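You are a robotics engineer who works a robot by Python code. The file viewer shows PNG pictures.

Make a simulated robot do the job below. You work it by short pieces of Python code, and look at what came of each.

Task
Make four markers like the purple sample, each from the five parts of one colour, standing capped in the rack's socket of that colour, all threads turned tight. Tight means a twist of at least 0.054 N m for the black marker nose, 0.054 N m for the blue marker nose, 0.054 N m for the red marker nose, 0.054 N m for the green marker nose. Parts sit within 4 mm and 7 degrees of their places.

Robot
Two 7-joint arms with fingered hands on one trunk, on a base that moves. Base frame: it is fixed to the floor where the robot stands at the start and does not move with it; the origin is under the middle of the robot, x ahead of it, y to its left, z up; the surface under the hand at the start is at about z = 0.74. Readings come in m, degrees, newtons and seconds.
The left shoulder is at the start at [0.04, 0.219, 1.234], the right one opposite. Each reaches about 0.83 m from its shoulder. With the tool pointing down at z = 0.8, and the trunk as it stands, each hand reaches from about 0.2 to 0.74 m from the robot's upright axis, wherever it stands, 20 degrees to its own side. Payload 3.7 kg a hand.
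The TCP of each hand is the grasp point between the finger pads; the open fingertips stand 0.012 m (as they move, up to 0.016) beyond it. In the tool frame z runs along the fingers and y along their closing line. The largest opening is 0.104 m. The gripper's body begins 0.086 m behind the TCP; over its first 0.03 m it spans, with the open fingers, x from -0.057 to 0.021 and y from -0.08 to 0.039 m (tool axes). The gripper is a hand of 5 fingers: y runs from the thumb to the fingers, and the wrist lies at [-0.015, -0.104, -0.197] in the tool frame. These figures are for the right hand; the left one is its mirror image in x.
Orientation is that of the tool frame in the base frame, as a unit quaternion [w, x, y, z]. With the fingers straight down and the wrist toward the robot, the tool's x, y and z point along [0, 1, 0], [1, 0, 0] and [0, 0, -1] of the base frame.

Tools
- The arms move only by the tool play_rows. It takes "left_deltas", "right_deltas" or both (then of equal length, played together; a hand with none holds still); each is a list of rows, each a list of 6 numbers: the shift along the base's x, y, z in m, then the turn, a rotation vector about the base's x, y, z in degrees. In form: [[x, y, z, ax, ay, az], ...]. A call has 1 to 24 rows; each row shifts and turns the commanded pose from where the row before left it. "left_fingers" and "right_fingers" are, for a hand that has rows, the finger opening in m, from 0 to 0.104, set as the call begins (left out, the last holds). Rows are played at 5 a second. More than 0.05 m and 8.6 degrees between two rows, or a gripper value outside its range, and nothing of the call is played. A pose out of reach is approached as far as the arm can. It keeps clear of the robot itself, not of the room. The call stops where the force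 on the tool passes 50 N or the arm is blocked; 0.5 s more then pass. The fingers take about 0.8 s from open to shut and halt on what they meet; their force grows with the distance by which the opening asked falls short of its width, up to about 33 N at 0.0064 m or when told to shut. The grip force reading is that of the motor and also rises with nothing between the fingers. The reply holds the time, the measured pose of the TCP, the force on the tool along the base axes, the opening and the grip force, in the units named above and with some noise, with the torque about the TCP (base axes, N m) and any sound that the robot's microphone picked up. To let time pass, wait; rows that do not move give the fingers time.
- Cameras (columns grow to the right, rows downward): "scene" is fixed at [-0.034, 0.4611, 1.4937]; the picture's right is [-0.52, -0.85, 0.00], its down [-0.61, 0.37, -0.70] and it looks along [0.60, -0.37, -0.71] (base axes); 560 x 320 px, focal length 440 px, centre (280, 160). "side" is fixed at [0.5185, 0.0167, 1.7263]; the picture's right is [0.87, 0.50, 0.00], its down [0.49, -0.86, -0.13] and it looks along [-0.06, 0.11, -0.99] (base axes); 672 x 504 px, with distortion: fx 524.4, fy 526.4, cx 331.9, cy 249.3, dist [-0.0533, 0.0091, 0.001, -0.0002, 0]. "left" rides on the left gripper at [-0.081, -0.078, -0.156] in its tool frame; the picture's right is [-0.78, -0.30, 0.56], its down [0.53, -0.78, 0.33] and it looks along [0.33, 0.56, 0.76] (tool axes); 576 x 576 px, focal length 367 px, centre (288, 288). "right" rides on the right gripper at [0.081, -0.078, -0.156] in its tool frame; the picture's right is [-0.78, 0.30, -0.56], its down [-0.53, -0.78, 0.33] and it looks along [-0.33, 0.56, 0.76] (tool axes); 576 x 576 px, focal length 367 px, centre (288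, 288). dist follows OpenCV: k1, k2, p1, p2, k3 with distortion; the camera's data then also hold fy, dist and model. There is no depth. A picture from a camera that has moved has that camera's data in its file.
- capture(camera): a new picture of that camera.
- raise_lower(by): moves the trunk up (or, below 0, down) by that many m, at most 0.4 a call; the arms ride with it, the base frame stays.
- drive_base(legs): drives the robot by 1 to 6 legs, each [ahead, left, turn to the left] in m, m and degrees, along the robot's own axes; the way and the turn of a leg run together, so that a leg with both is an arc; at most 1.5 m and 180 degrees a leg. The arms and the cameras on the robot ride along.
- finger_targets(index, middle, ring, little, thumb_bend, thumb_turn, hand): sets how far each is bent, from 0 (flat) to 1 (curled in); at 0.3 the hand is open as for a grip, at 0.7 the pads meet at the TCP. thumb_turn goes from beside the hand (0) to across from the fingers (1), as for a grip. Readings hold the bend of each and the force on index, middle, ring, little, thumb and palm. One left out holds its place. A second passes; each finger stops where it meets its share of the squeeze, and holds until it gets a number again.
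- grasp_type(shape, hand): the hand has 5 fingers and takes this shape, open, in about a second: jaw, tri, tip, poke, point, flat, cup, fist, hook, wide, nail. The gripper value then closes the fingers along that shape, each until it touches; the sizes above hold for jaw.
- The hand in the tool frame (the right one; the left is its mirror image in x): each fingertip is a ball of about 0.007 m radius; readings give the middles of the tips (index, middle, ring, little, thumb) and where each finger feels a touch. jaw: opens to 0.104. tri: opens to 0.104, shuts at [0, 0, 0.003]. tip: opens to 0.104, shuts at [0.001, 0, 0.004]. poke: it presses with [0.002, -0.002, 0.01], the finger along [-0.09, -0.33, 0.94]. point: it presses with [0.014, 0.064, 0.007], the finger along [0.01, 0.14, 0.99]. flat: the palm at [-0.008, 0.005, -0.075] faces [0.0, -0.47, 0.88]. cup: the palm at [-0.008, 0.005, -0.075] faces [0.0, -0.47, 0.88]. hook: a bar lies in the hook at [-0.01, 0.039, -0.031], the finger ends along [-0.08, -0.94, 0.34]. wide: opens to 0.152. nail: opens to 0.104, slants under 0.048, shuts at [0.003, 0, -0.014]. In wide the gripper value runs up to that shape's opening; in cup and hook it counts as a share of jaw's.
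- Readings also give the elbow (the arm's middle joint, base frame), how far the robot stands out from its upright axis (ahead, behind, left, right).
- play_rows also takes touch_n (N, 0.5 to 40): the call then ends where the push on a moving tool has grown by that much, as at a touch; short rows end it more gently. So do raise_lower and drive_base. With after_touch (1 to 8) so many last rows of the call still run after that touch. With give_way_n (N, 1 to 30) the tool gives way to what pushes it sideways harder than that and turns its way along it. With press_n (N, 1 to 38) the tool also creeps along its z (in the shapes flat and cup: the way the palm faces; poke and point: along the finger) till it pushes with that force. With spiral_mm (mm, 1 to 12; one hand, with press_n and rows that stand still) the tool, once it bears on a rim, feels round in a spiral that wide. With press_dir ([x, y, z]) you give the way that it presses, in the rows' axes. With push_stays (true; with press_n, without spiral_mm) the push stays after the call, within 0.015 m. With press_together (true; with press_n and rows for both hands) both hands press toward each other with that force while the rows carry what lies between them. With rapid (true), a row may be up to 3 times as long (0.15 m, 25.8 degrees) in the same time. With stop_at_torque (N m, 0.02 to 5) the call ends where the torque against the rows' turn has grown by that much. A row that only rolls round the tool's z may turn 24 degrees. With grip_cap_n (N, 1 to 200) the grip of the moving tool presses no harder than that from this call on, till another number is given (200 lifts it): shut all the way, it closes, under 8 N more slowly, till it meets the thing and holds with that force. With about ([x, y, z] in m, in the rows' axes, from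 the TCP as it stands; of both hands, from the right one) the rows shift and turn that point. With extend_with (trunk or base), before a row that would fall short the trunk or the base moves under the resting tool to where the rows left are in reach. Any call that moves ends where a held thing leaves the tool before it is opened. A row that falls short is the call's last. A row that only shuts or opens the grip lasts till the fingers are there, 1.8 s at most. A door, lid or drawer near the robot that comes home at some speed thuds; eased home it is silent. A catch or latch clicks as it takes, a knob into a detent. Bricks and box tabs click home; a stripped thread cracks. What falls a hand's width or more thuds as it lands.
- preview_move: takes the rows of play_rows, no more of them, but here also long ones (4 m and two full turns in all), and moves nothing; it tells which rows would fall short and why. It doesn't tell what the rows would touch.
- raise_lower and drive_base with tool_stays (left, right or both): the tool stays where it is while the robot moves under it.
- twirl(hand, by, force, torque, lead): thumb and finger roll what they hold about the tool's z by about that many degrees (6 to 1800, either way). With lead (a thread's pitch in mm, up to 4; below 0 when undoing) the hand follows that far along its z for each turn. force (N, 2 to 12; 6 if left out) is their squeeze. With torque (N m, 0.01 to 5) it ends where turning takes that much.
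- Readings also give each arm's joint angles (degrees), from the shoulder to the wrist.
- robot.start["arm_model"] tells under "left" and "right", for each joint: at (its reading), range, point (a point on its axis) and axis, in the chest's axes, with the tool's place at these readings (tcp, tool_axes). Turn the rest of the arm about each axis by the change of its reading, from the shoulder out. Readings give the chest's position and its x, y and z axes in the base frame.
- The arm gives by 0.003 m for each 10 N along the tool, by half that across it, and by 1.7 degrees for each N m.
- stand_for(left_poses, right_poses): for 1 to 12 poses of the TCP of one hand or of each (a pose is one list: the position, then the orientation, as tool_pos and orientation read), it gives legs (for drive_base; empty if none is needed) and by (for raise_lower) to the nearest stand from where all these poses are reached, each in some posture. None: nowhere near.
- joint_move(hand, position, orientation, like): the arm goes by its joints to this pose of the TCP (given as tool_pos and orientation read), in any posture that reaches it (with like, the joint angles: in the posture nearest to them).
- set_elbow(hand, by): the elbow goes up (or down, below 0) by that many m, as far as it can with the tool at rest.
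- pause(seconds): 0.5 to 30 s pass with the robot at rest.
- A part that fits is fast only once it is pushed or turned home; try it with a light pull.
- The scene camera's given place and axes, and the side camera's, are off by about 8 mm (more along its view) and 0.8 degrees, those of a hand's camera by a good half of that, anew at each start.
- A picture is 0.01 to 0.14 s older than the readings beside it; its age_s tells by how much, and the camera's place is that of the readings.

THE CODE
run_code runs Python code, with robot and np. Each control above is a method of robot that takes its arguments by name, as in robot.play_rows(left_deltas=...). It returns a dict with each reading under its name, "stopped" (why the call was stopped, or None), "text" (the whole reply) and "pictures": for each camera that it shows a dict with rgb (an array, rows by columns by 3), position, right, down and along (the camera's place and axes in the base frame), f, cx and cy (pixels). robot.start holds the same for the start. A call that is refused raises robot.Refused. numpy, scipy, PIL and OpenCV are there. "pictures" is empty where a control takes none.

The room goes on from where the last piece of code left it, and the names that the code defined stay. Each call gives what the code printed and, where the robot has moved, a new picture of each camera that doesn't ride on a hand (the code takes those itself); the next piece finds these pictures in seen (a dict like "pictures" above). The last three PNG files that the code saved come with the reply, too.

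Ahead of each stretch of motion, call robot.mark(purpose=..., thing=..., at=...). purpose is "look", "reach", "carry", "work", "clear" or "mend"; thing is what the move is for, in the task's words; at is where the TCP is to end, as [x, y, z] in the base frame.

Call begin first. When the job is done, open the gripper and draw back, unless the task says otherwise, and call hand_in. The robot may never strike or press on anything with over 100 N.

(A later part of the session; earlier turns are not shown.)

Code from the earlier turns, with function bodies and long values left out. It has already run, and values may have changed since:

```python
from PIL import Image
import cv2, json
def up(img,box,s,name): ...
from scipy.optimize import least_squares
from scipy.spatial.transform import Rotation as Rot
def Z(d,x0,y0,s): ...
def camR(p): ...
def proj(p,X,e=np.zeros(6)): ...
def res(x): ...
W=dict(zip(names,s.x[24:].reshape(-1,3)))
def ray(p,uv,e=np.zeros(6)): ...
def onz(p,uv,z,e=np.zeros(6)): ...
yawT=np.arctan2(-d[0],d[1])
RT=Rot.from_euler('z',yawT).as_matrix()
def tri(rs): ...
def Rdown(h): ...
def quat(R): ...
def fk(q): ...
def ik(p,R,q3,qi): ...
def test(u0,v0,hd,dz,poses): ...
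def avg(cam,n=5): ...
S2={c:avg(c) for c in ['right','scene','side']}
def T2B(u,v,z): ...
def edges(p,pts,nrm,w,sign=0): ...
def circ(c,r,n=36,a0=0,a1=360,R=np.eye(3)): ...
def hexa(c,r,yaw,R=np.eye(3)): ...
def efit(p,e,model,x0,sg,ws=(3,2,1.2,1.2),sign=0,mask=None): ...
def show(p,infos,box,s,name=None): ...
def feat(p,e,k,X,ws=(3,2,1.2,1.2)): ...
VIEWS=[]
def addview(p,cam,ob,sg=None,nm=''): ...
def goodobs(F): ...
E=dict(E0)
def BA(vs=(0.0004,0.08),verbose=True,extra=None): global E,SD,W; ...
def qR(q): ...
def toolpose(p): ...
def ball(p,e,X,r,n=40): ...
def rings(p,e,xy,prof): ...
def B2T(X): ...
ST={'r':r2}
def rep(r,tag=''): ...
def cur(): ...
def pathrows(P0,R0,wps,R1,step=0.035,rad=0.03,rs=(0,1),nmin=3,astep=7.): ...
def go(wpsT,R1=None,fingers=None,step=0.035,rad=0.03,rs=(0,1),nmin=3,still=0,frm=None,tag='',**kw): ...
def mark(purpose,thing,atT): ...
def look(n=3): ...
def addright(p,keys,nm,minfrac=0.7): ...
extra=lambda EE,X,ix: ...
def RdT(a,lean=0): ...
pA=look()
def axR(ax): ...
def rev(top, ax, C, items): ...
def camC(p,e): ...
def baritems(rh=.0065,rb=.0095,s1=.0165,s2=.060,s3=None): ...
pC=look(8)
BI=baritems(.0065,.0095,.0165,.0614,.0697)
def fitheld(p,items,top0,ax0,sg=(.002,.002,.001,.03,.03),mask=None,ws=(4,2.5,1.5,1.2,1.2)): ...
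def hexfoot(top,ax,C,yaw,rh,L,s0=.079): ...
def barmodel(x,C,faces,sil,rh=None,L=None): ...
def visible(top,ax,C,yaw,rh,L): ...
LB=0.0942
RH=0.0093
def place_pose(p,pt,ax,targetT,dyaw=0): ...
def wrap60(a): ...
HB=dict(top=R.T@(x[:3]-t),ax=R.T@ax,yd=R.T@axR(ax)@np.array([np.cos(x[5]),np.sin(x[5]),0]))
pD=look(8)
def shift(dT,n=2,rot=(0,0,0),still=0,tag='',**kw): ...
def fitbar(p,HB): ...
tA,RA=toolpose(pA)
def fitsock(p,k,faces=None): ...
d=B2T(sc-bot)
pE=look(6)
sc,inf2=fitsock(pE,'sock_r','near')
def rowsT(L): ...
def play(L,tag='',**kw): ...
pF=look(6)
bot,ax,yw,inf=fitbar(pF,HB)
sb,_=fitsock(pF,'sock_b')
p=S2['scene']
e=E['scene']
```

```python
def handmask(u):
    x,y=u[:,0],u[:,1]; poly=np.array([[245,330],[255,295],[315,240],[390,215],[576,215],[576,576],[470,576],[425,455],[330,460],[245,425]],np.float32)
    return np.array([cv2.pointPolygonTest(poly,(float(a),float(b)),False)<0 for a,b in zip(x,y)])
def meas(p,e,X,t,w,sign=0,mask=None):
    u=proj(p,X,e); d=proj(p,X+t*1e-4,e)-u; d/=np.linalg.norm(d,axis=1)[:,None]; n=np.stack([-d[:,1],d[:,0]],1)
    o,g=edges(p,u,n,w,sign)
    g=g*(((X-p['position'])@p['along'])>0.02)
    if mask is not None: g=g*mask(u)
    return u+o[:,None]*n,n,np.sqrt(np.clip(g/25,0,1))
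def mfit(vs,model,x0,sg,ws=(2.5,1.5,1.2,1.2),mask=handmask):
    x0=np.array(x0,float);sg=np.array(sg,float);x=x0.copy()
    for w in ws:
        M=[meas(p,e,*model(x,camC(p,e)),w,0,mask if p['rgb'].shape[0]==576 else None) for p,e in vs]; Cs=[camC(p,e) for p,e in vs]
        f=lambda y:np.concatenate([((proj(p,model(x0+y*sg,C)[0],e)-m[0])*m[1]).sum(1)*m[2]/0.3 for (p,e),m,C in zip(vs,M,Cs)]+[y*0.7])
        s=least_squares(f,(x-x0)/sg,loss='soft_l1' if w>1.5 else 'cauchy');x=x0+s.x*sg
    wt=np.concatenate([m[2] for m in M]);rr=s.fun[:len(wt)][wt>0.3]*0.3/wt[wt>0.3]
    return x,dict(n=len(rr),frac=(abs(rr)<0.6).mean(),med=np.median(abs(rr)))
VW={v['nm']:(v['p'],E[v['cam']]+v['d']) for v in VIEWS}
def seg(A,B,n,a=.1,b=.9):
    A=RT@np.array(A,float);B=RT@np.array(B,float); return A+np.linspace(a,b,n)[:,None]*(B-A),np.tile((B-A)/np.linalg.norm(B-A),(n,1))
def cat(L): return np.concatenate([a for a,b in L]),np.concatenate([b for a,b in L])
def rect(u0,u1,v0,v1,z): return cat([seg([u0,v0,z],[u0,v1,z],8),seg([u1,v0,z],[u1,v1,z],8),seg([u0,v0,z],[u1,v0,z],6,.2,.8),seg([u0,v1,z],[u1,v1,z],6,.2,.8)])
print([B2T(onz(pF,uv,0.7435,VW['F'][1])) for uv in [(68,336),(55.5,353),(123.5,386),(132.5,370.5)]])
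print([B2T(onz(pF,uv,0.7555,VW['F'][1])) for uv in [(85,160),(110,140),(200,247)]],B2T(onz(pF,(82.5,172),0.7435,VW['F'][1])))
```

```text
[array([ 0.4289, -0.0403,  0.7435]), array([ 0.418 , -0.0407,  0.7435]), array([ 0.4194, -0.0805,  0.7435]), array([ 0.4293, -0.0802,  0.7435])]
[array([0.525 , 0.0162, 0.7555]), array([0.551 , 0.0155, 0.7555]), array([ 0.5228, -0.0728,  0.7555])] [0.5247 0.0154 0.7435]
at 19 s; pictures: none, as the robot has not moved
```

```python
vsR=[VW[k] for k in ['D','E','F','S0','S1','S2']]; vsAll=[VW[k] for k in ['D','E','F','S0','S1','S2','S3','A','C']]
LM={}
SV={c:B2T(W['sock_'+c]) for c in 'kbrg'}
def labs(x): return {c:rect(x[0]+x[4]*(SV[c][1]),x[1]+x[4]*(SV[c][1]),SV[c][1]-x[2]+x[5],SV[c][1]+x[2]+x[5],x[3]) for c in 'kbrg'}
x,i=mfit(vsR,lambda x,C:cat(labs(x).values()),[.4185,.429,.02,.7435,0,0],[.001,.001,.001,.001,.003,.001]);print('labels',x,i)
for c,m in labs(x).items(): LM['lab_'+c]=(lambda C,m=m:m)
ZR=x[3]
for nm,u,z,v0,v1 in [('rackback',.476,.7435,-.25,.19),('strip',.524,.7555,-.19,.014),('holder',.673,.7675,-.085,.13),('holder2',.677,.7675,-.32,-.105)]:
    m=lambda x,C:seg([x[0],v0,x[2]],[x[1],v1,x[2]],30,.02,.98)
    x,i=mfit(vsAll,m,[u,u,z],[.002,.002,.002],ws=(4,2.5,1.5,1.2));print(nm,x,i)
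    if i['frac']>0.7: LM[nm]=(lambda C,m=m(x,None):m)
m=lambda x,C:seg([.42,x[0],ZR],[.475,x[1],ZR],12);x,i=mfit(vsR,m,[-.2553,-.2548],[.001,.001]);print('rackend',x,i);LM['rackend']=(lambda C,m=m(x,None):m)
UP=np.array([0,0,1.])
def noseit(x): return [('c',x[0],0,-180,180,16),('s',x[1],0.002,x[2],x[3]-.001,(1,-1),6),('s',x[2],x[3]+.001,x[2],x[4]-.002,(1,-1),6),('c',x[2],x[4],-70,80,12)]
for c in 'rgkb':
    x,i=mfit(vsAll,lambda x,C:rev(x[:3],UP,C,noseit(x[3:])),[*W['nose_'+c],.0027,.005,.0092,.016,.031],[.0005]*3+[.0003,.001,.0005,.003,.001]);print('nose',c,B2T(x[:3]),x[3:]*1e3,i)
def capit(x): return [('c',x[0]-.0003,0.0004,110,260,14),('s',x[0],0.003,x[0],x[1]-.002,(1,-1),10),('c',x[0],x[1],-70,80,14)]
for c in 'rgkb':
    x,i=mfit(vsAll,lambda x,C:rev(x[:3],UP,C,capit(x[3:])),[*W['cap_'+c],.011,.048],[.001]*3+[.0005,.001]);print('cap',c,B2T(x[:3]),x[3:]*1e3,i)
def coreit(x): return [('c',x[0]-.0004,0.0005,110,260,8),('c',x[0],x[1],-60,75,8),('c',x[0],x[2],-60,75,8),('s',x[0],0.012,x[0],.044,(1,-1),12)]
for c in 'rkgb':
    x,i=mfit(vsAll,lambda x,C:rev(x[:3],UP,C,coreit(x[3:])),[*W['core_'+c],.0055,.005,.010],[.001]*3+[.0005,.001,.001]);print('core',c,B2T(x[:3]),x[3:]*1e3,i)
    W['corefit_'+c]=x[:3]
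def nibit(x): return [('s',x[0],x[1]+.0005,x[0],x[2]-.0005,(1,-1),6),('c',x[0],x[2],-70,85,8),('s',x[3],0.0003,x[0],x[1]-.0005,(1,-1),4),('c',x[3],0,130,240,4)]
for c in 'brgk':
    x,i=mfit(vsAll,lambda x,C:rev(x[:3],UP,C,nibit(x[3:])),[*W['nib_'+c][:2],.7685,.004,.004,.013,.002],[.001]*3+[.0005,.001,.001,.001]);print('nib',c,B2T(x[:3]),x[3:]*1e3,i)
    W['nibfit_'+c]=x[:3];xn=x
    if c=='b': L=[proj(pF,rev(x[:3],UP,camC(*VW['F']),nibit(x[3:]))[0],VW['F'][1])]
show(pF,L,(50,0,170,190),7,'a.png');show(pF,[],(180,100,420,280),5,'b.png');
```

```text
labels [ 0.4183  0.4289  0.0198  0.7448 -0.0039 -0.0002] {'n': 526, 'frac': np.float64(1.0), 'med': np.float64(0.10178334427246685)}
rackback [0.4771 0.4753 0.744 ] {'n': 93, 'frac': np.float64(0.989247311827957), 'med': np.float64(0.09283177699303206)}
strip [0.5233 0.5226 0.759 ] {'n': 127, 'frac': np.float64(1.0), 'med': np.float64(0.09004137728532483)}
holder [0.6736 0.6728 0.7683] {'n': 194, 'frac': np.float64(1.0), 'med': np.float64(0.10019012243195816)}
holder2 [0.6747 0.674  0.7681] {'n': 123, 'frac': np.float64(0.991869918699187), 'med': np.float64(0.09936789526288559)}
rackend [-0.255  -0.2548] {'n': 46, 'frac': np.float64(1.0), 'med': np.float64(0.10615828893677837)}
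nose r [ 0.6172 -0.1136  0.7747] [ 2.6654  5.146   8.9167 15.5102 29.9845] {'n': 412, 'frac': np.float64(0.9805825242718447), 'med': np.float64(0.19410858508315088)}
nose g [0.6072 0.0284 0.7749] [ 2.6984  5.0325  8.9043 13.6718 29.8036] {'n': 306, 'frac': np.float64(0.9281045751633987), 'med': np.float64(0.10250585379668475)}
nose k [0.5558 0.0414 0.7749] [ 2.696   5.0453  8.9128 13.6715 29.856 ] {'n': 250, 'frac': np.float64(0.98), 'med': np.float64(0.10340962767118866)}
nose b [0.6198 0.0787 0.7748] [ 2.666   5.0478  8.8938 13.5607 29.8567] {'n': 252, 'frac': np.float64(0.9880952380952381), 'med': np.float64(0.10219884355791603)}
cap r [ 0.5625 -0.2744  0.7934] [10.5527 48.3458] {'n': 83, 'frac': np.float64(0.927710843373494), 'med': np.float64(0.19166812554279658)}
cap g [ 0.6088 -0.0256  0.7932] [11.0026 47.8702] {'n': 375, 'frac': np.float64(0.9253333333333333), 'med': np.float64(0.19593255361986686)}
cap k [0.5699 0.0898 0.7925] [10.95   47.2898] {'n': 190, 'frac': np.float64(0.9894736842105263), 'med': np.float64(0.09987061569028374)}
cap b [ 0.6252 -0.1845  0.7924] [10.9287 47.4587] {'n': 188, 'frac': np.float64(0.9308510638297872), 'med': np.float64(0.10660468036067677)}
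core r [ 0.6915 -0.1293  0.8225] [ 5.4661  5.6604 10.4185] {'n': 216, 'frac': np.float64(0.9490740740740741), 'med': np.float64(0.09998101492085168)}
core k [ 0.6919 -0.1844  0.8226] [ 5.3828  5.8141 10.7275] {'n': 206, 'frac': np.float64(0.9660194174757282), 'med': np.float64(0.09934522391822474)}
core g [ 0.6918 -0.2392  0.8228] [ 5.3653 10.5442 10.5231] {'n': 112, 'frac': np.float64(0.9196428571428571), 'med': np.float64(0.11061294226324889)}
core b [ 0.6924 -0.2945  0.8224] [ 5.4574  5.8843 11.0317] {'n': 71, 'frac': np.float64(0.9295774647887324), 'med': np.float64(0.09578899513698731)}
nib b [ 0.5413 -0.0098  0.7684] [3.5425 2.4799 9.5431 2.6806] {'n': 156, 'frac': np.float64(0.9935897435897436), 'med': np.float64(0.09801375444713531)}
nib r [ 0.5414 -0.0648  0.7682] [3.4805 1.9565 9.1808 2.7501] {'n': 144, 'frac': np.float64(0.9930555555555556), 'med': np.float64(0.0979503460255063)}
nib g [ 0.5417 -0.12    0.7679] [3.5167 1.8812 9.038  2.9669] {'n': 177, 'frac': np.float64(0.9265536723163842), 'med': np.float64(0.09794580674941095)}
nib k [ 0.5419 -0.175   0.7689] [3.3295 3.5867 9.748  2.363 ] {'n': 62, 'frac': np.float64(1.0), 'med': np.float64(0.033598325061041795)}
at 19 s; pictures: a.png, b.png
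```

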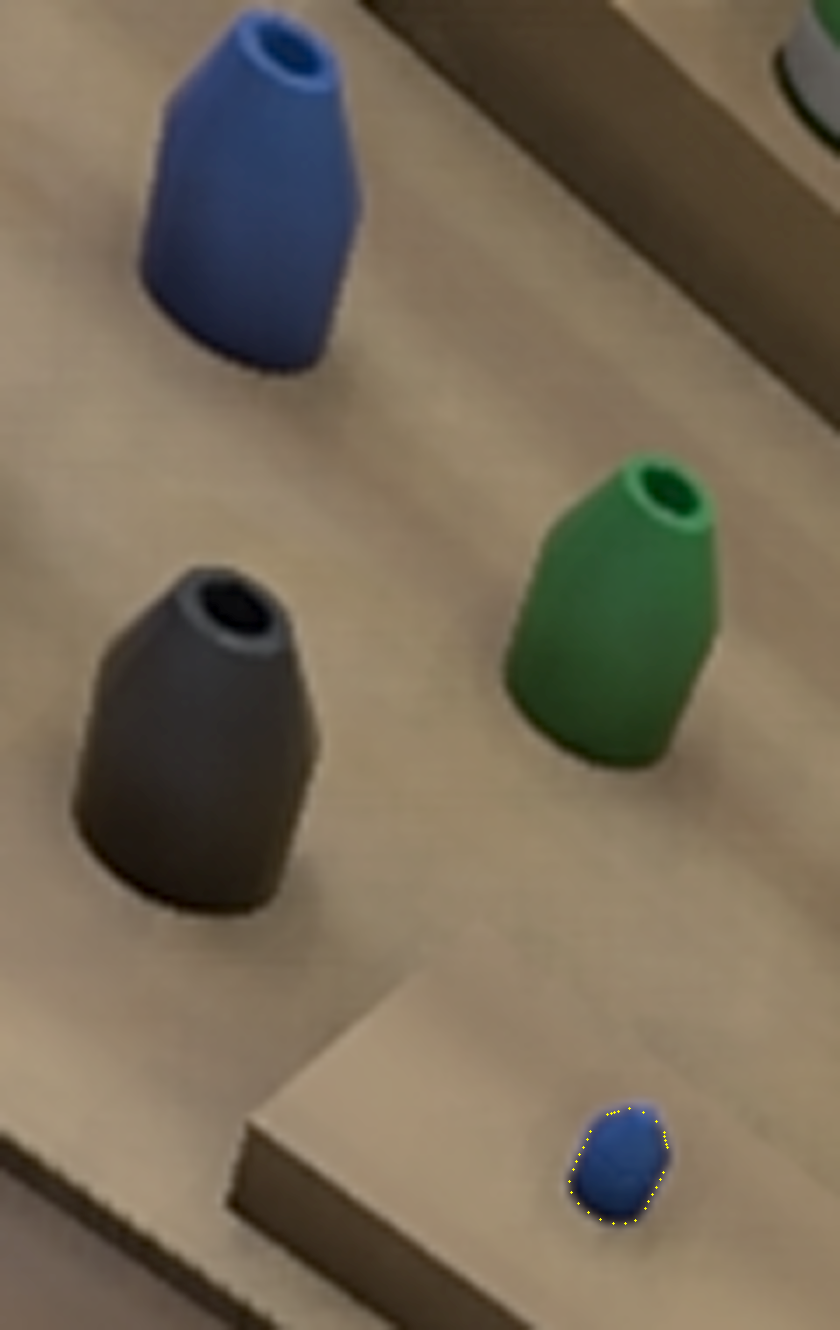

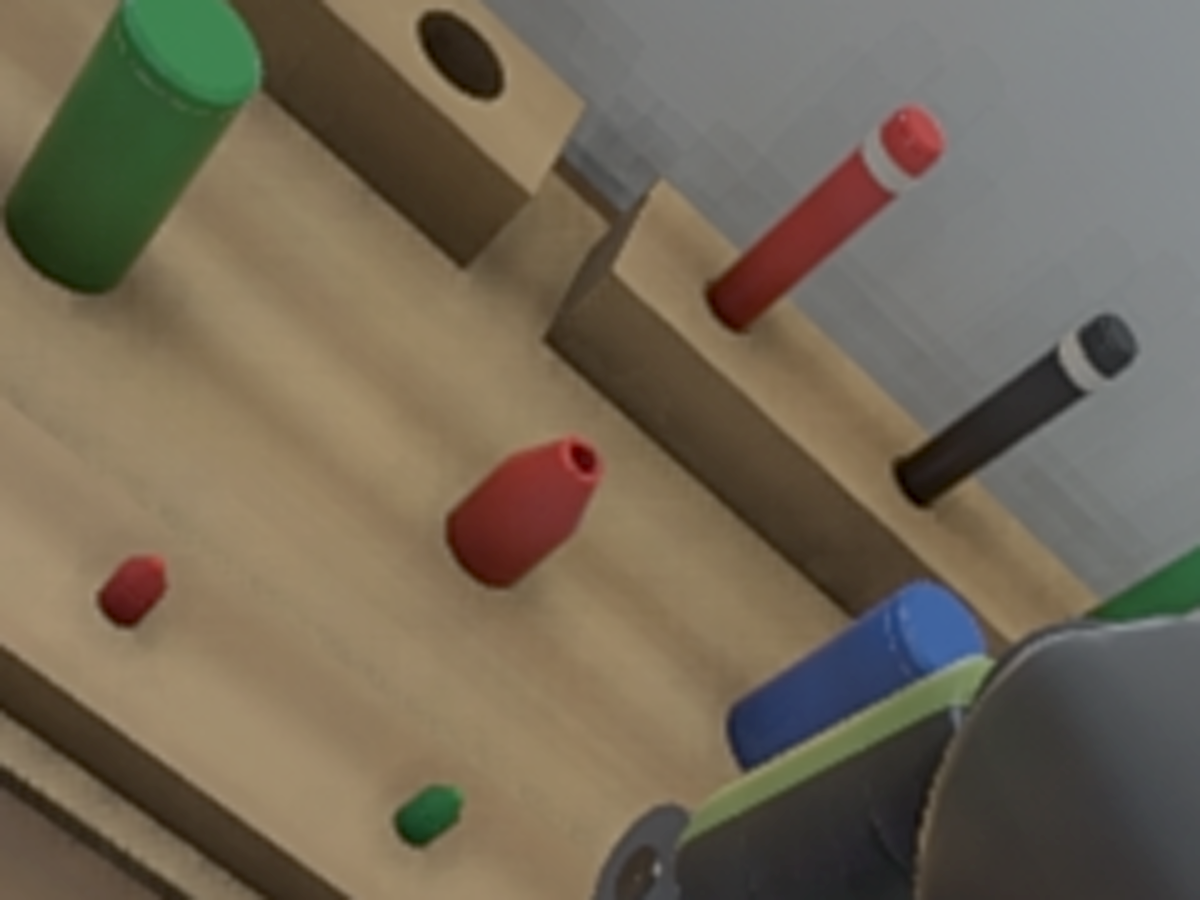

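```python
NOSE=[.0027,.00505,.0089,.0136,.02986];CAP=[.01095,.0475];CORE=[.00543,.0058,.0107];NIB=[.0035,.0022,.0093,.0027]
PT={}
for c in 'rgkb':
    PT['nose_'+c]=np.array([*W['nose_'+c][:2],.7748]);PT['core_'+c]=np.array([*W['corefit_'+c][:2],.8226]);PT['nib_'+c]=np.array([*W['nibfit_'+c][:2],.7683]);PT['bar_'+c]=W['bar_'+c].copy()
    x,i=mfit(vsAll,lambda x,C:rev(np.array([*x,.7924]),UP,C,capit(CAP)),W['cap_'+c][:2],[.001]*2);PT['cap_'+c]=np.array([*x,.7924])
    LM['nose_'+c]=lambda C,c=c:rev(PT['nose_'+c],UP,C,noseit(NOSE))
    LM['cap_'+c]=lambda C,c=c:rev(PT['cap_'+c],UP,C,capit(CAP))
    LM['core_'+c]=lambda C,c=c:rev(PT['core_'+c],UP,C,coreit(CORE))
    LM['nib_'+c]=lambda C,c=c:rev(PT['nib_'+c],UP,C,nibit(NIB))
    if c!='r':
        LM['sock_'+c]=lambda C,c=c:hexa(W['sock_'+c],.0095,yawT)
        LM['bar_'+c]=lambda C,c=c:circ(PT['bar_'+c],.0065,24)
def pnp(p,skip=(),quiet=False):
    e0=E['right'];C=camC(p,e0);X,t=cat([m(C) for k,m in LM.items() if k not in skip]);sg=np.array([.0006]*3+[np.radians(.1)]*3);y=np.zeros(6)
    for w in (4,2.5,1.5,1.2):
        tg,n,wt=meas(p,e0+y*sg,X,t,w,0,handmask);k=wt>0
        s=least_squares(lambda y:np.concatenate([((proj(p,X[k],e0+y*sg)-tg[k])*n[k]).sum(1)*wt[k]/0.5,y]),y,loss='cauchy',f_scale=1 if w<2 else 2);y=s.x
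    rr=s.fun[:-6]*0.5/wt[k];d=y*sg
    q=dict(p);R=camR(p);q['position']=np.array(p['position'])+R@d[:3];R=R@Rot.from_rotvec(d[3:]).as_matrix();q['right'],q['down'],q['along']=R.T
    if not quiet: print('pnp n',k.sum(),'in %.2f'%(abs(rr)<0.6).mean(),'d',(d[:3]*1e3).round(2),np.degrees(d[3:]).round(2),'tool',B2T(toolpose(q)[0]))
    return q
for p in (pD,pE,pF): pnp(p)
def see(n=5,skip=()):
    p=pnp(look(n),skip);ST['p']=p;ST['pclock']=ST['r']['clock'];return p
def cur():
    if ST.get('pclock')!=ST['r']['clock']: see(2)
    return toolpose(ST['p'])
def grasp_pose(axis_pointT,R,off):  # tool-frame point 'off' is to lie at axis_pointT
    return np.array(axis_pointT)-RT.T@R@np.array(off)
ZB=W['bar_k'][2]
def reach_bar(c,fromtop=True):
    t,R=cur();t=B2T(t);R1=RdT(0,3.5);b=B2T(PT['bar_'+c]);g=grasp_pose(b-[0,0,0.0207],R1,[0.0,0.0018,0.0035])
    mark('clear',NAME[ST['last']]+' marker barrel',[t[0],t[1],0.866])
    P0,R0=cur();rows=[[0]*6]+pathrows(P0,R0,[RT@np.array(w) for w in [[t[0],t[1],0.874],[g[0],g[1],0.874],[g[0],g[1],0.856]]],R1,0.036,0.016,(0.1,0.85))
    mark('reach',NAME[c]+' marker barrel',g)
    r=rep(robot.play_rows(right_deltas=rows,right_fingers=0.030));return g,R1
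NAME=dict(k='black',b='blue',r='red',g='green');ST['last']='r'
g,R1=reach_bar('k');print(g)
p=see();up(p['rgb'],(0,0,576,576),2,'a.png')
```

```text
pnp n 734 in 0.98 d [ 0.64  0.37 -0.26] [-0.09 -0.07 -0.01] tool [ 0.4478 -0.1292  0.85  ]
pnp n 747 in 0.98 d [-0.79 -0.55 -0.03] [-0.01 -0.01  0.06] tool [ 0.4448 -0.1291  0.8448]
pnp n 731 in 0.97 d [-0.48  0.48  0.39] [-0.06  0.   -0.06] tool [ 0.4462 -0.1296  0.8236]
pnp n 731 in 0.98 d [-0.5   0.48  0.4 ] [-0.05  0.   -0.06] tool [ 0.4462 -0.1296  0.8236]
 t 22.9 stop None | T [ 0.688  -0.0032  0.8558] hd 0.5 tilt [ 3.37 -0.04] | F [ 0.4 -0.1  0.1] M [ 0.01 -0.   -0.04] | w 0.0318 g 0.0 [0.1, 0.0, 0.0, 0.0, 0.0, 0.0] | elb [ 0.308 -0.153  1.018]
    right joints allow a turn about the tool's z of : [70.0, -70.0]
[ 0.6892 -0.0042  0.8235]
pnp n 344 in 0.88 d [ 0.04 -1.57  0.  ] [-0.03  0.11 -0.09] tool [ 0.6886 -0.0032  0.8556]
at 23 s; pictures: scene, side, a.png
```

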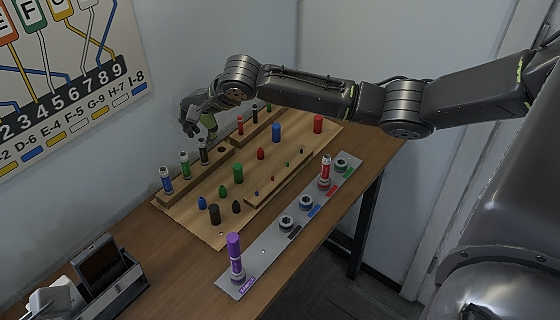

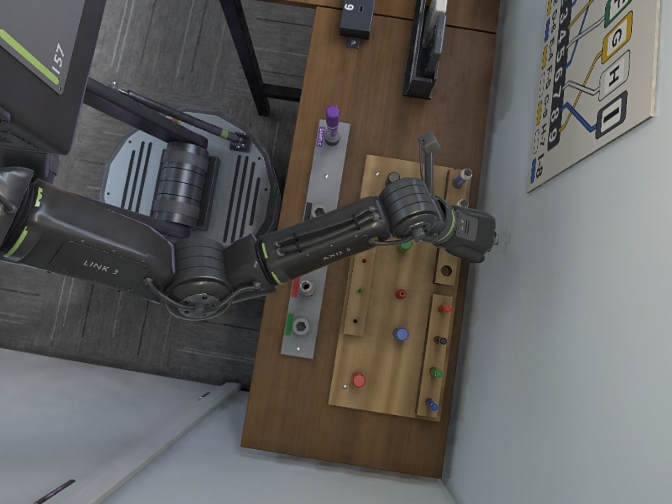

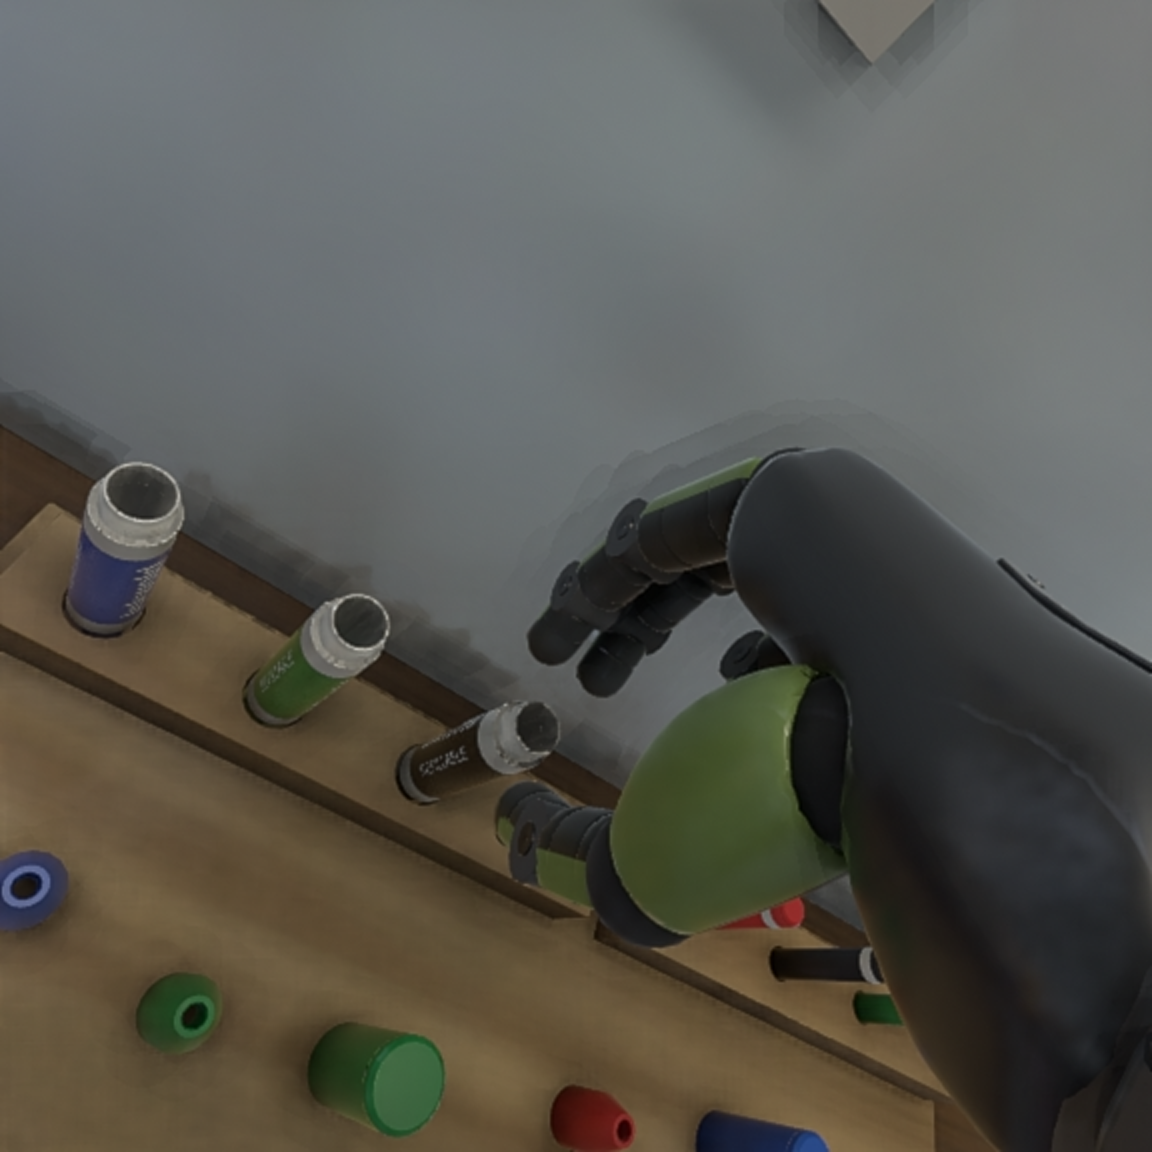

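```python
def pick_bar(c,g,R1):
    t,R=cur();t=B2T(t)
    d=np.array(g)-t;d[:2]*=0.6
    r=play([d*f for f in (0.25,0.35,0.27,0.13)],'down')
    p=see(2);t,R=toolpose(p);tt=R.T@(PT['bar_'+c]-t);print('top in tool',tt)
    r=rep(robot.play_rows(right_deltas=[[0]*6]*2,right_fingers=0.0,grip_cap_n=14),'grip')
    assert 0.007<r['right_gripper_width']<0.014
    del LM['bar_'+c];tT=B2T(t)
    mark('carry',NAME[c]+' marker barrel',[SV[c][0],SV[c][1],0.824])
    r=go([[tT[0],tT[1],tT[2]+0.028],[tT[0]-0.02,tT[1]-0.004,tT[2]+0.05]],step=0.02,rad=0.01,frm=(t,R),tag='lift')
    p=see(6);t,R=toolpose(p)
    a0=R.T@UP; a0=(a0+np.array([0,0,-1.]))/2
    HB.update(top=np.array([0.0,0.0015,tt[2]-0.0002]),ax=a0/np.linalg.norm(a0),yd=R.T@RT@np.array([1.,0,0]))
    bot,ax,yw,inf=fitbar(p,HB);show(p,[inf],(190,300,335,420),8,'a.png');return p,bot,ax,yw
p,bot,ax,yw=pick_bar('k',g,R1)
```

```text
down t 24.2 stop None | T [ 0.6886 -0.0033  0.8218] hd 0.5 tilt [ 3.37 -0.04] | F [-0.2 -0.3  0. ] M [0.01 0.02 0.02] | w 0.0318 g 0.1 [0.1, 0.0, 0.1, 0.0, 0.0, 0.0] | elb [ 0.306 -0.149  1.016]
    right joints allow a turn about the tool's z of : [60.0, -60.0]
pnp n 255 in 0.83 d [-1.13 -0.17  0.44] [ 0.01  0.07 -0.06] tool [ 0.689  -0.0036  0.8232]
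top in tool [-0.0006  0.0032 -0.0174]
grip t 26.4 stop None | T [ 0.6891 -0.0039  0.8228] hd 0.5 tilt [ 3.37 -0.04] | F [-0.4 -0.3  0. ] M [-0.01  0.03  0.  ] | w 0.0102 g 14.2 [6.8, 6.3, 0.1, 0.0, 12.3, 0.0] | elb [ 0.308 -0.15   1.013]
    left_mean force : [-0.02, 0.04, 0.11]
    right_mean force : [-0.01, 0.14, 0.06]
    right_touch : [[0.006, 0.0073, 0.0041], [-0.0066, 0.0053, 0.0044], None, None, [0.0, -0.0092, 0.0026]]
    right joints allow a turn about the tool's z of : [60.0, -60.0]
lift t 27.7 stop None | T [ 0.6679 -0.0093  0.8735] hd 0.4 tilt [3.4  0.12] | F [-0.2  0.1  0.6] M [0.03 0.01 0.  ] | w 0.0103 g 13.5 [6.5, 6.4, 0.0, 0.1, 12.3, 0.1] | elb [ 0.302 -0.171  1.015]
    right_touch : [[0.0068, 0.0057, 0.004], [-0.0074, 0.0055, 0.0037], None, None, [-0.0004, -0.0099, 0.0032]]
    right joints allow a turn about the tool's z of : [80.0, -80.0]
pnp n 385 in 0.89 d [-0.25 -0.11 -0.06] [ 0.02  0.04 -0.12] tool [ 0.6681 -0.0086  0.8735]
bar: yaw -2.2 tilt [-1.52  0.88] bot [ 0.6695 -0.0109  0.7969] top tool [-0.0009 -0.     -0.0176] 0.74 0.27
at 28 s; pictures: scene, side, a.png
```

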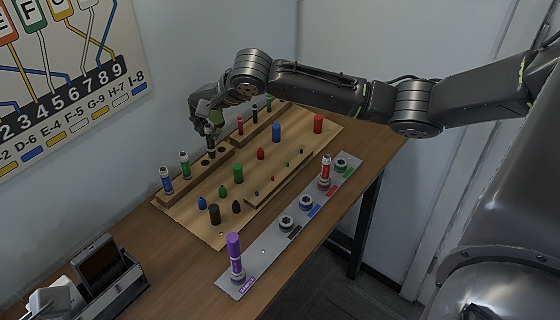

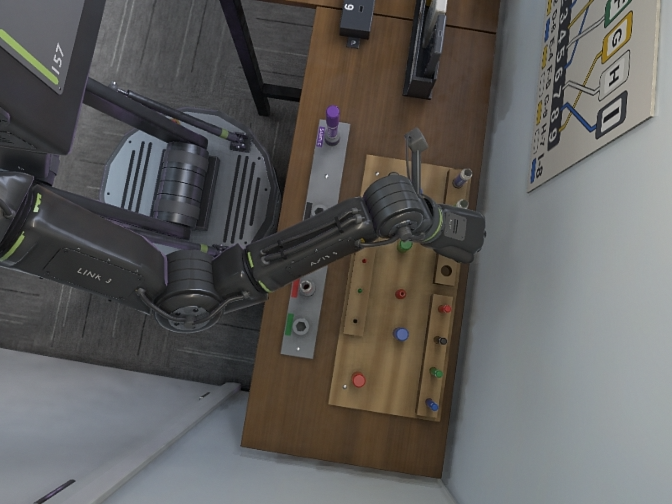

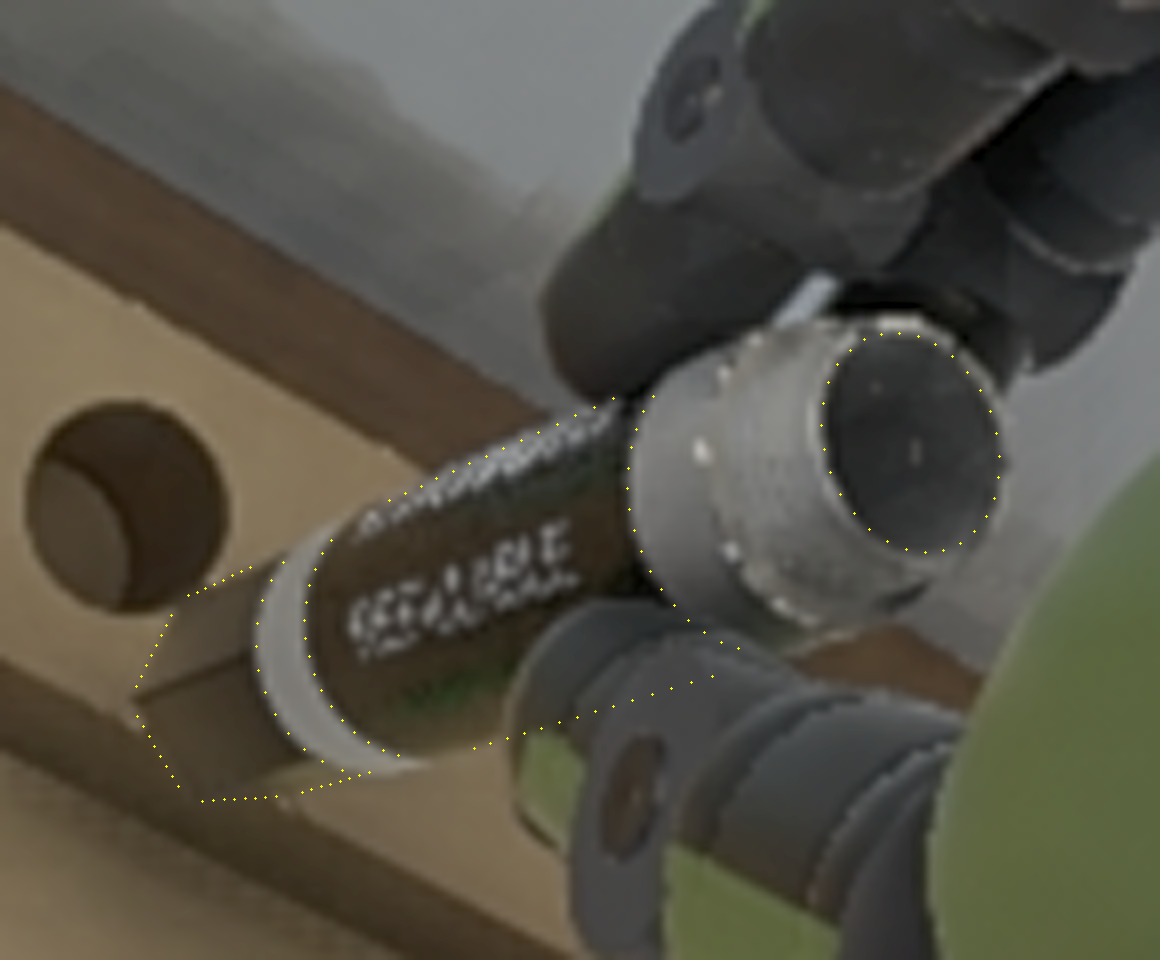

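```python
def carry_bar(c,p,bot,ax,yw,via=None):
    sk=B2T(W['sock_'+c]);P1,R1=place_pose(p,bot,ax,sk+[-0.0008,0,0.003],-yw)
    t=B2T(toolpose(p)[0])
    mark('carry',NAME[c]+' marker barrel',P1-[0,0,0.023])
    wp=via or [t+(P1-t)*0.25]
    wp=[[w[0],w[1],0.884] for w in wp]+[[P1[0]+0.02,P1[1]+(t[1]-P1[1])*0.03,P1[2]+0.026],P1]
    r=go(wp,R1,rad=0.04,step=0.032,frm=toolpose(p),tag='carry');print('aim',P1)
    return align_bar(c)
def align_bar(c):
    p=see(6,skip=['sock_'+c]);bot,ax,yw,inf=fitbar(p,HB);d=B2T(W['sock_'+c]-bot);print('to socket',d*1e3)
    sc,inf2=fitsock(p,'sock_'+c,'near')
    im1=show(p,[inf,inf2],(180,350,260,430),8);im2=show(p,[],(180,350,260,430),8);Image.fromarray(np.hstack([im1,im2])).save('a.png')
    return d,yw,ax
d,yw,ax=carry_bar('k',p,bot,ax,-1.0)
```

```text
carry t 30.1 stop None | T [0.4461 0.011  0.8459] hd 1.1 tilt [1.7  0.77] | F [-0.5  0.3  0.4] M [ 0.01 -0.05  0.01] | w 0.0103 g 14.0 [6.2, 7.2, 0.1, 0.0, 12.2, 0.0] | elb [ 0.163 -0.231  0.956]
    right_touch : [[0.0056, 0.0059, 0.0044], [-0.0065, 0.0055, 0.0043], None, None, [-0.0011, -0.0103, 0.002]]
    right joints allow a turn about the tool's z of : [60.0, -250.0]
aim [0.4459 0.011  0.8461]
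pnp n 466 in 0.96 d [-0.13  0.63 -0.76] [-0.    0.05  0.  ] tool [0.4459 0.0105 0.8457]
bar: yaw 2.5 tilt [ 0.5 -0.6] bot [0.4446 0.0097 0.7691] top tool [-0.0015  0.     -0.0176] 0.76 0.23
to socket [ 1.5085  0.2247 -2.5382]
sock_k [-0.0001  0.0001  0.    ] 0.89
at 30 s; pictures: scene, side, a.png
```

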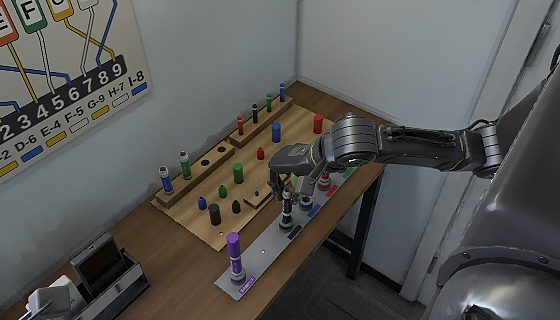

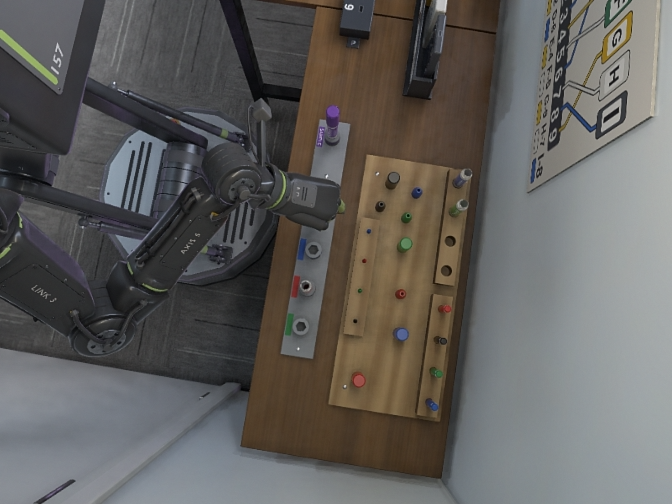

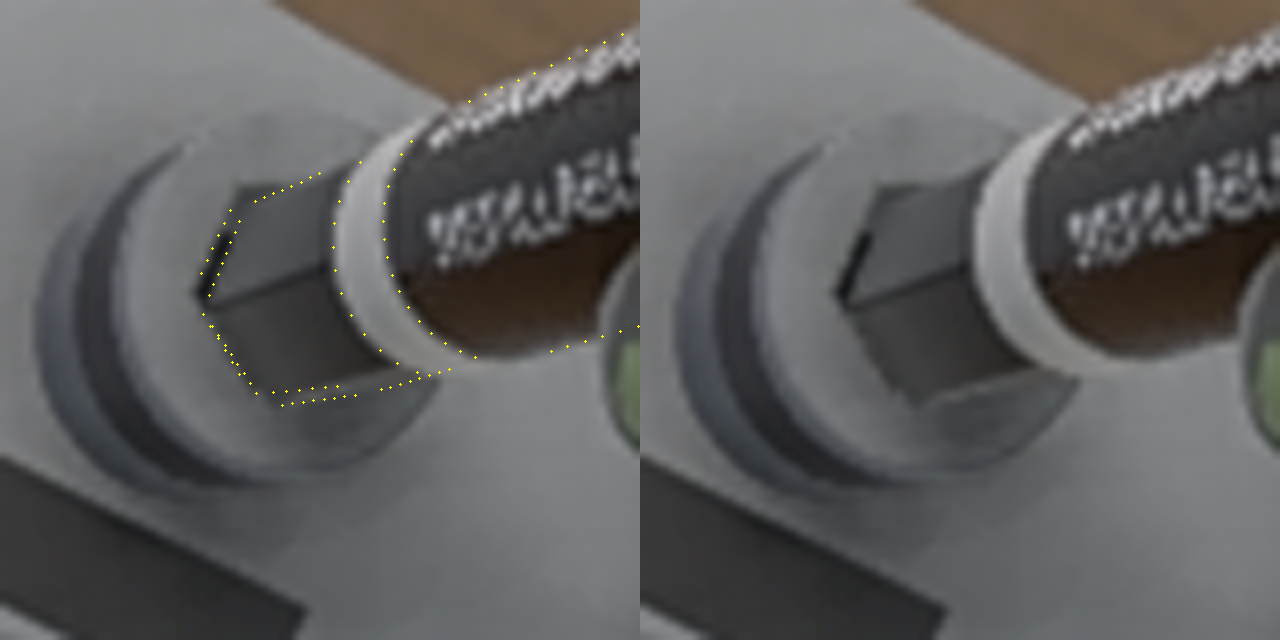

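```python
def insert_bar(c,d,yw):
    r=play([[d[0],d[1],0,0,0,-yw],[0,0,d[2]*0.6]]+[[0,0,-0.0015]]*2+[[0,0,-0.0035]]*6,'insert',touch_n=3)
    p=see(3,skip=['sock_'+c]);t,R=toolpose(p);depth=W['sock_'+c][2]-((t+R@HB['top'])[2]-LB);print('depth mm',depth*1e3)
    show(p,[],(170,300,340,440),6,'a.png');return depth
dep=insert_bar('k',d,1.5)
```

```text
insert t 32.9 stop stopped in row 10 (right hand): the force on the tool changed by as much as was asked; the commanded pose now lies on the row's line, as far along as the tool got | T [0.4478 0.0106 0.8219] hd -0.2 tilt [1.55 0.78] | F [-0.5  0.1  0.8] M [ 0.01  0.01 -0.02] | w 0.0102 g 14.5 [6.0, 6.1, 0.0, 0.0, 12.6, 0.0] | elb [ 0.155 -0.227  0.95 ]
    right_touch : [[0.0075, 0.0051, 0.0032], [-0.0081, 0.0057, 0.0047], None, None, [-0.0007, -0.0097, 0.0022]]
    right joints allow a turn about the tool's z of : [70.0, -250.0]
    stopped in row 10 (right hand) : the force on the tool changed by as much as was asked; the commanded pose now lies on the row's line, as far along as the tool got
pnp n 436 in 0.96 d [ 1.52  0.25 -0.78] [-0.12  0.03 -0.  ] tool [0.4475 0.0111 0.8223]
depth mm 20.847072685592384
at 33 s; pictures: scene, side, a.png
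```

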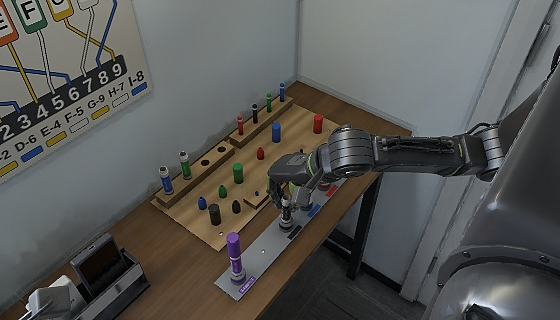

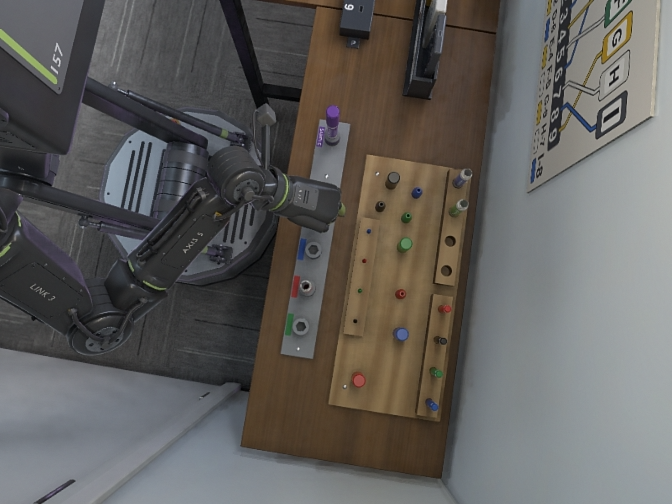

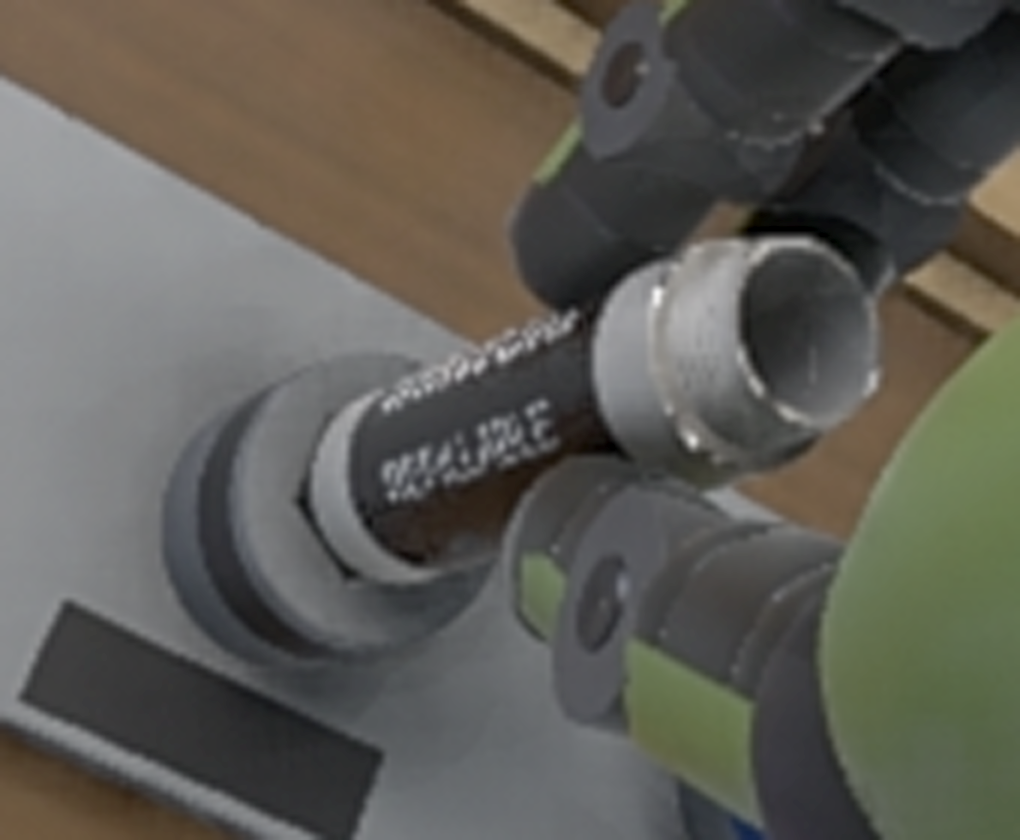

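```python
del LM['sock_k'];ST['last']='k'
g,R1=reach_bar('g')
p,bot,ax,yw=pick_bar('g',g,R1)
```

```text
t 36.5 stop None | T [0.6897 0.0505 0.855 ] hd 0.0 tilt [3.65 0.14] | F [ 0.7 -0.7  1.3] M [0.03 0.01 0.01] | w 0.0315 g 0.1 [0.0, 0.1, 0.0, 0.0, 0.0, 0.0] | elb [ 0.316 -0.118  1.026]
    right joints allow a turn about the tool's z of : [50.0, -70.0]
pnp n 251 in 0.91 d [-0.71 -0.34  0.45] [ 0.07  0.07 -0.07] tool [0.6892 0.0509 0.8556]
down t 37.6 stop None | T [0.6895 0.0512 0.8221] hd 0.0 tilt [3.65 0.14] | F [-0.6 -0.1 -0.3] M [-0.01 -0.02  0.04] | w 0.0315 g 0.0 [0.0, 0.0, 0.0, 0.0, 0.0, 0.0] | elb [ 0.315 -0.109  1.021]
    right joints allow a turn about the tool's z of : [50.0, -60.0]
pnp n 179 in 0.91 d [-0.59 -1.07  0.65] [-0.06  0.04 -0.07] tool [0.6891 0.0513 0.8224]
top in tool [-0.0005  0.0029 -0.0182]
grip t 39.5 stop None | T [0.69   0.0513 0.8222] hd 0.0 tilt [3.56 0.08] | F [ 0.  -0.4 -0.3] M [0.01 0.01 0.  ] | w 0.0099 g 14.1 [8.0, 7.8, 0.0, 0.1, 13.0, 0.0] | elb [ 0.315 -0.109  1.021]
    left_mean force : [-0.02, -0.19, 0.16]
    right_mean force : [0.19, 0.18, 0.22]
    right_touch : [[0.0057, 0.0072, 0.0043], [-0.0059, 0.006, 0.005], None, None, [0.0001, -0.01, 0.0021]]
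    right joints allow a turn about the tool's z of : [50.0, -60.0]
lift t 40.9 stop None | T [0.6695 0.0458 0.8737] hd 0.0 tilt [3.56 0.08] | F [ 0.  -0.5 -0.1] M [ 0.01 -0.01  0.  ] | w 0.01 g 14.1 [8.0, 7.9, 0.1, 0.0, 12.9, 0.1] | elb [ 0.31  -0.132  1.019]
    right_touch : [[0.0064, 0.0075, 0.0038], [-0.0052, 0.0057, 0.0056], None, None, [0.0003, -0.0097, 0.0025]]
    right joints allow a turn about the tool's z of : [70.0, -80.0]
pnp n 359 in 0.95 d [-0.96 -0.46 -0.93] [ 0.01  0.18 -0.13] tool [0.6695 0.0469 0.8729]
bar: yaw -0.7 tilt [-1.49 -0.24] bot [0.6703 0.0481 0.7971] top tool [ 0.0009 -0.0005 -0.0184] 0.77 0.26
at 41 s; pictures: scene, side, a.png
```

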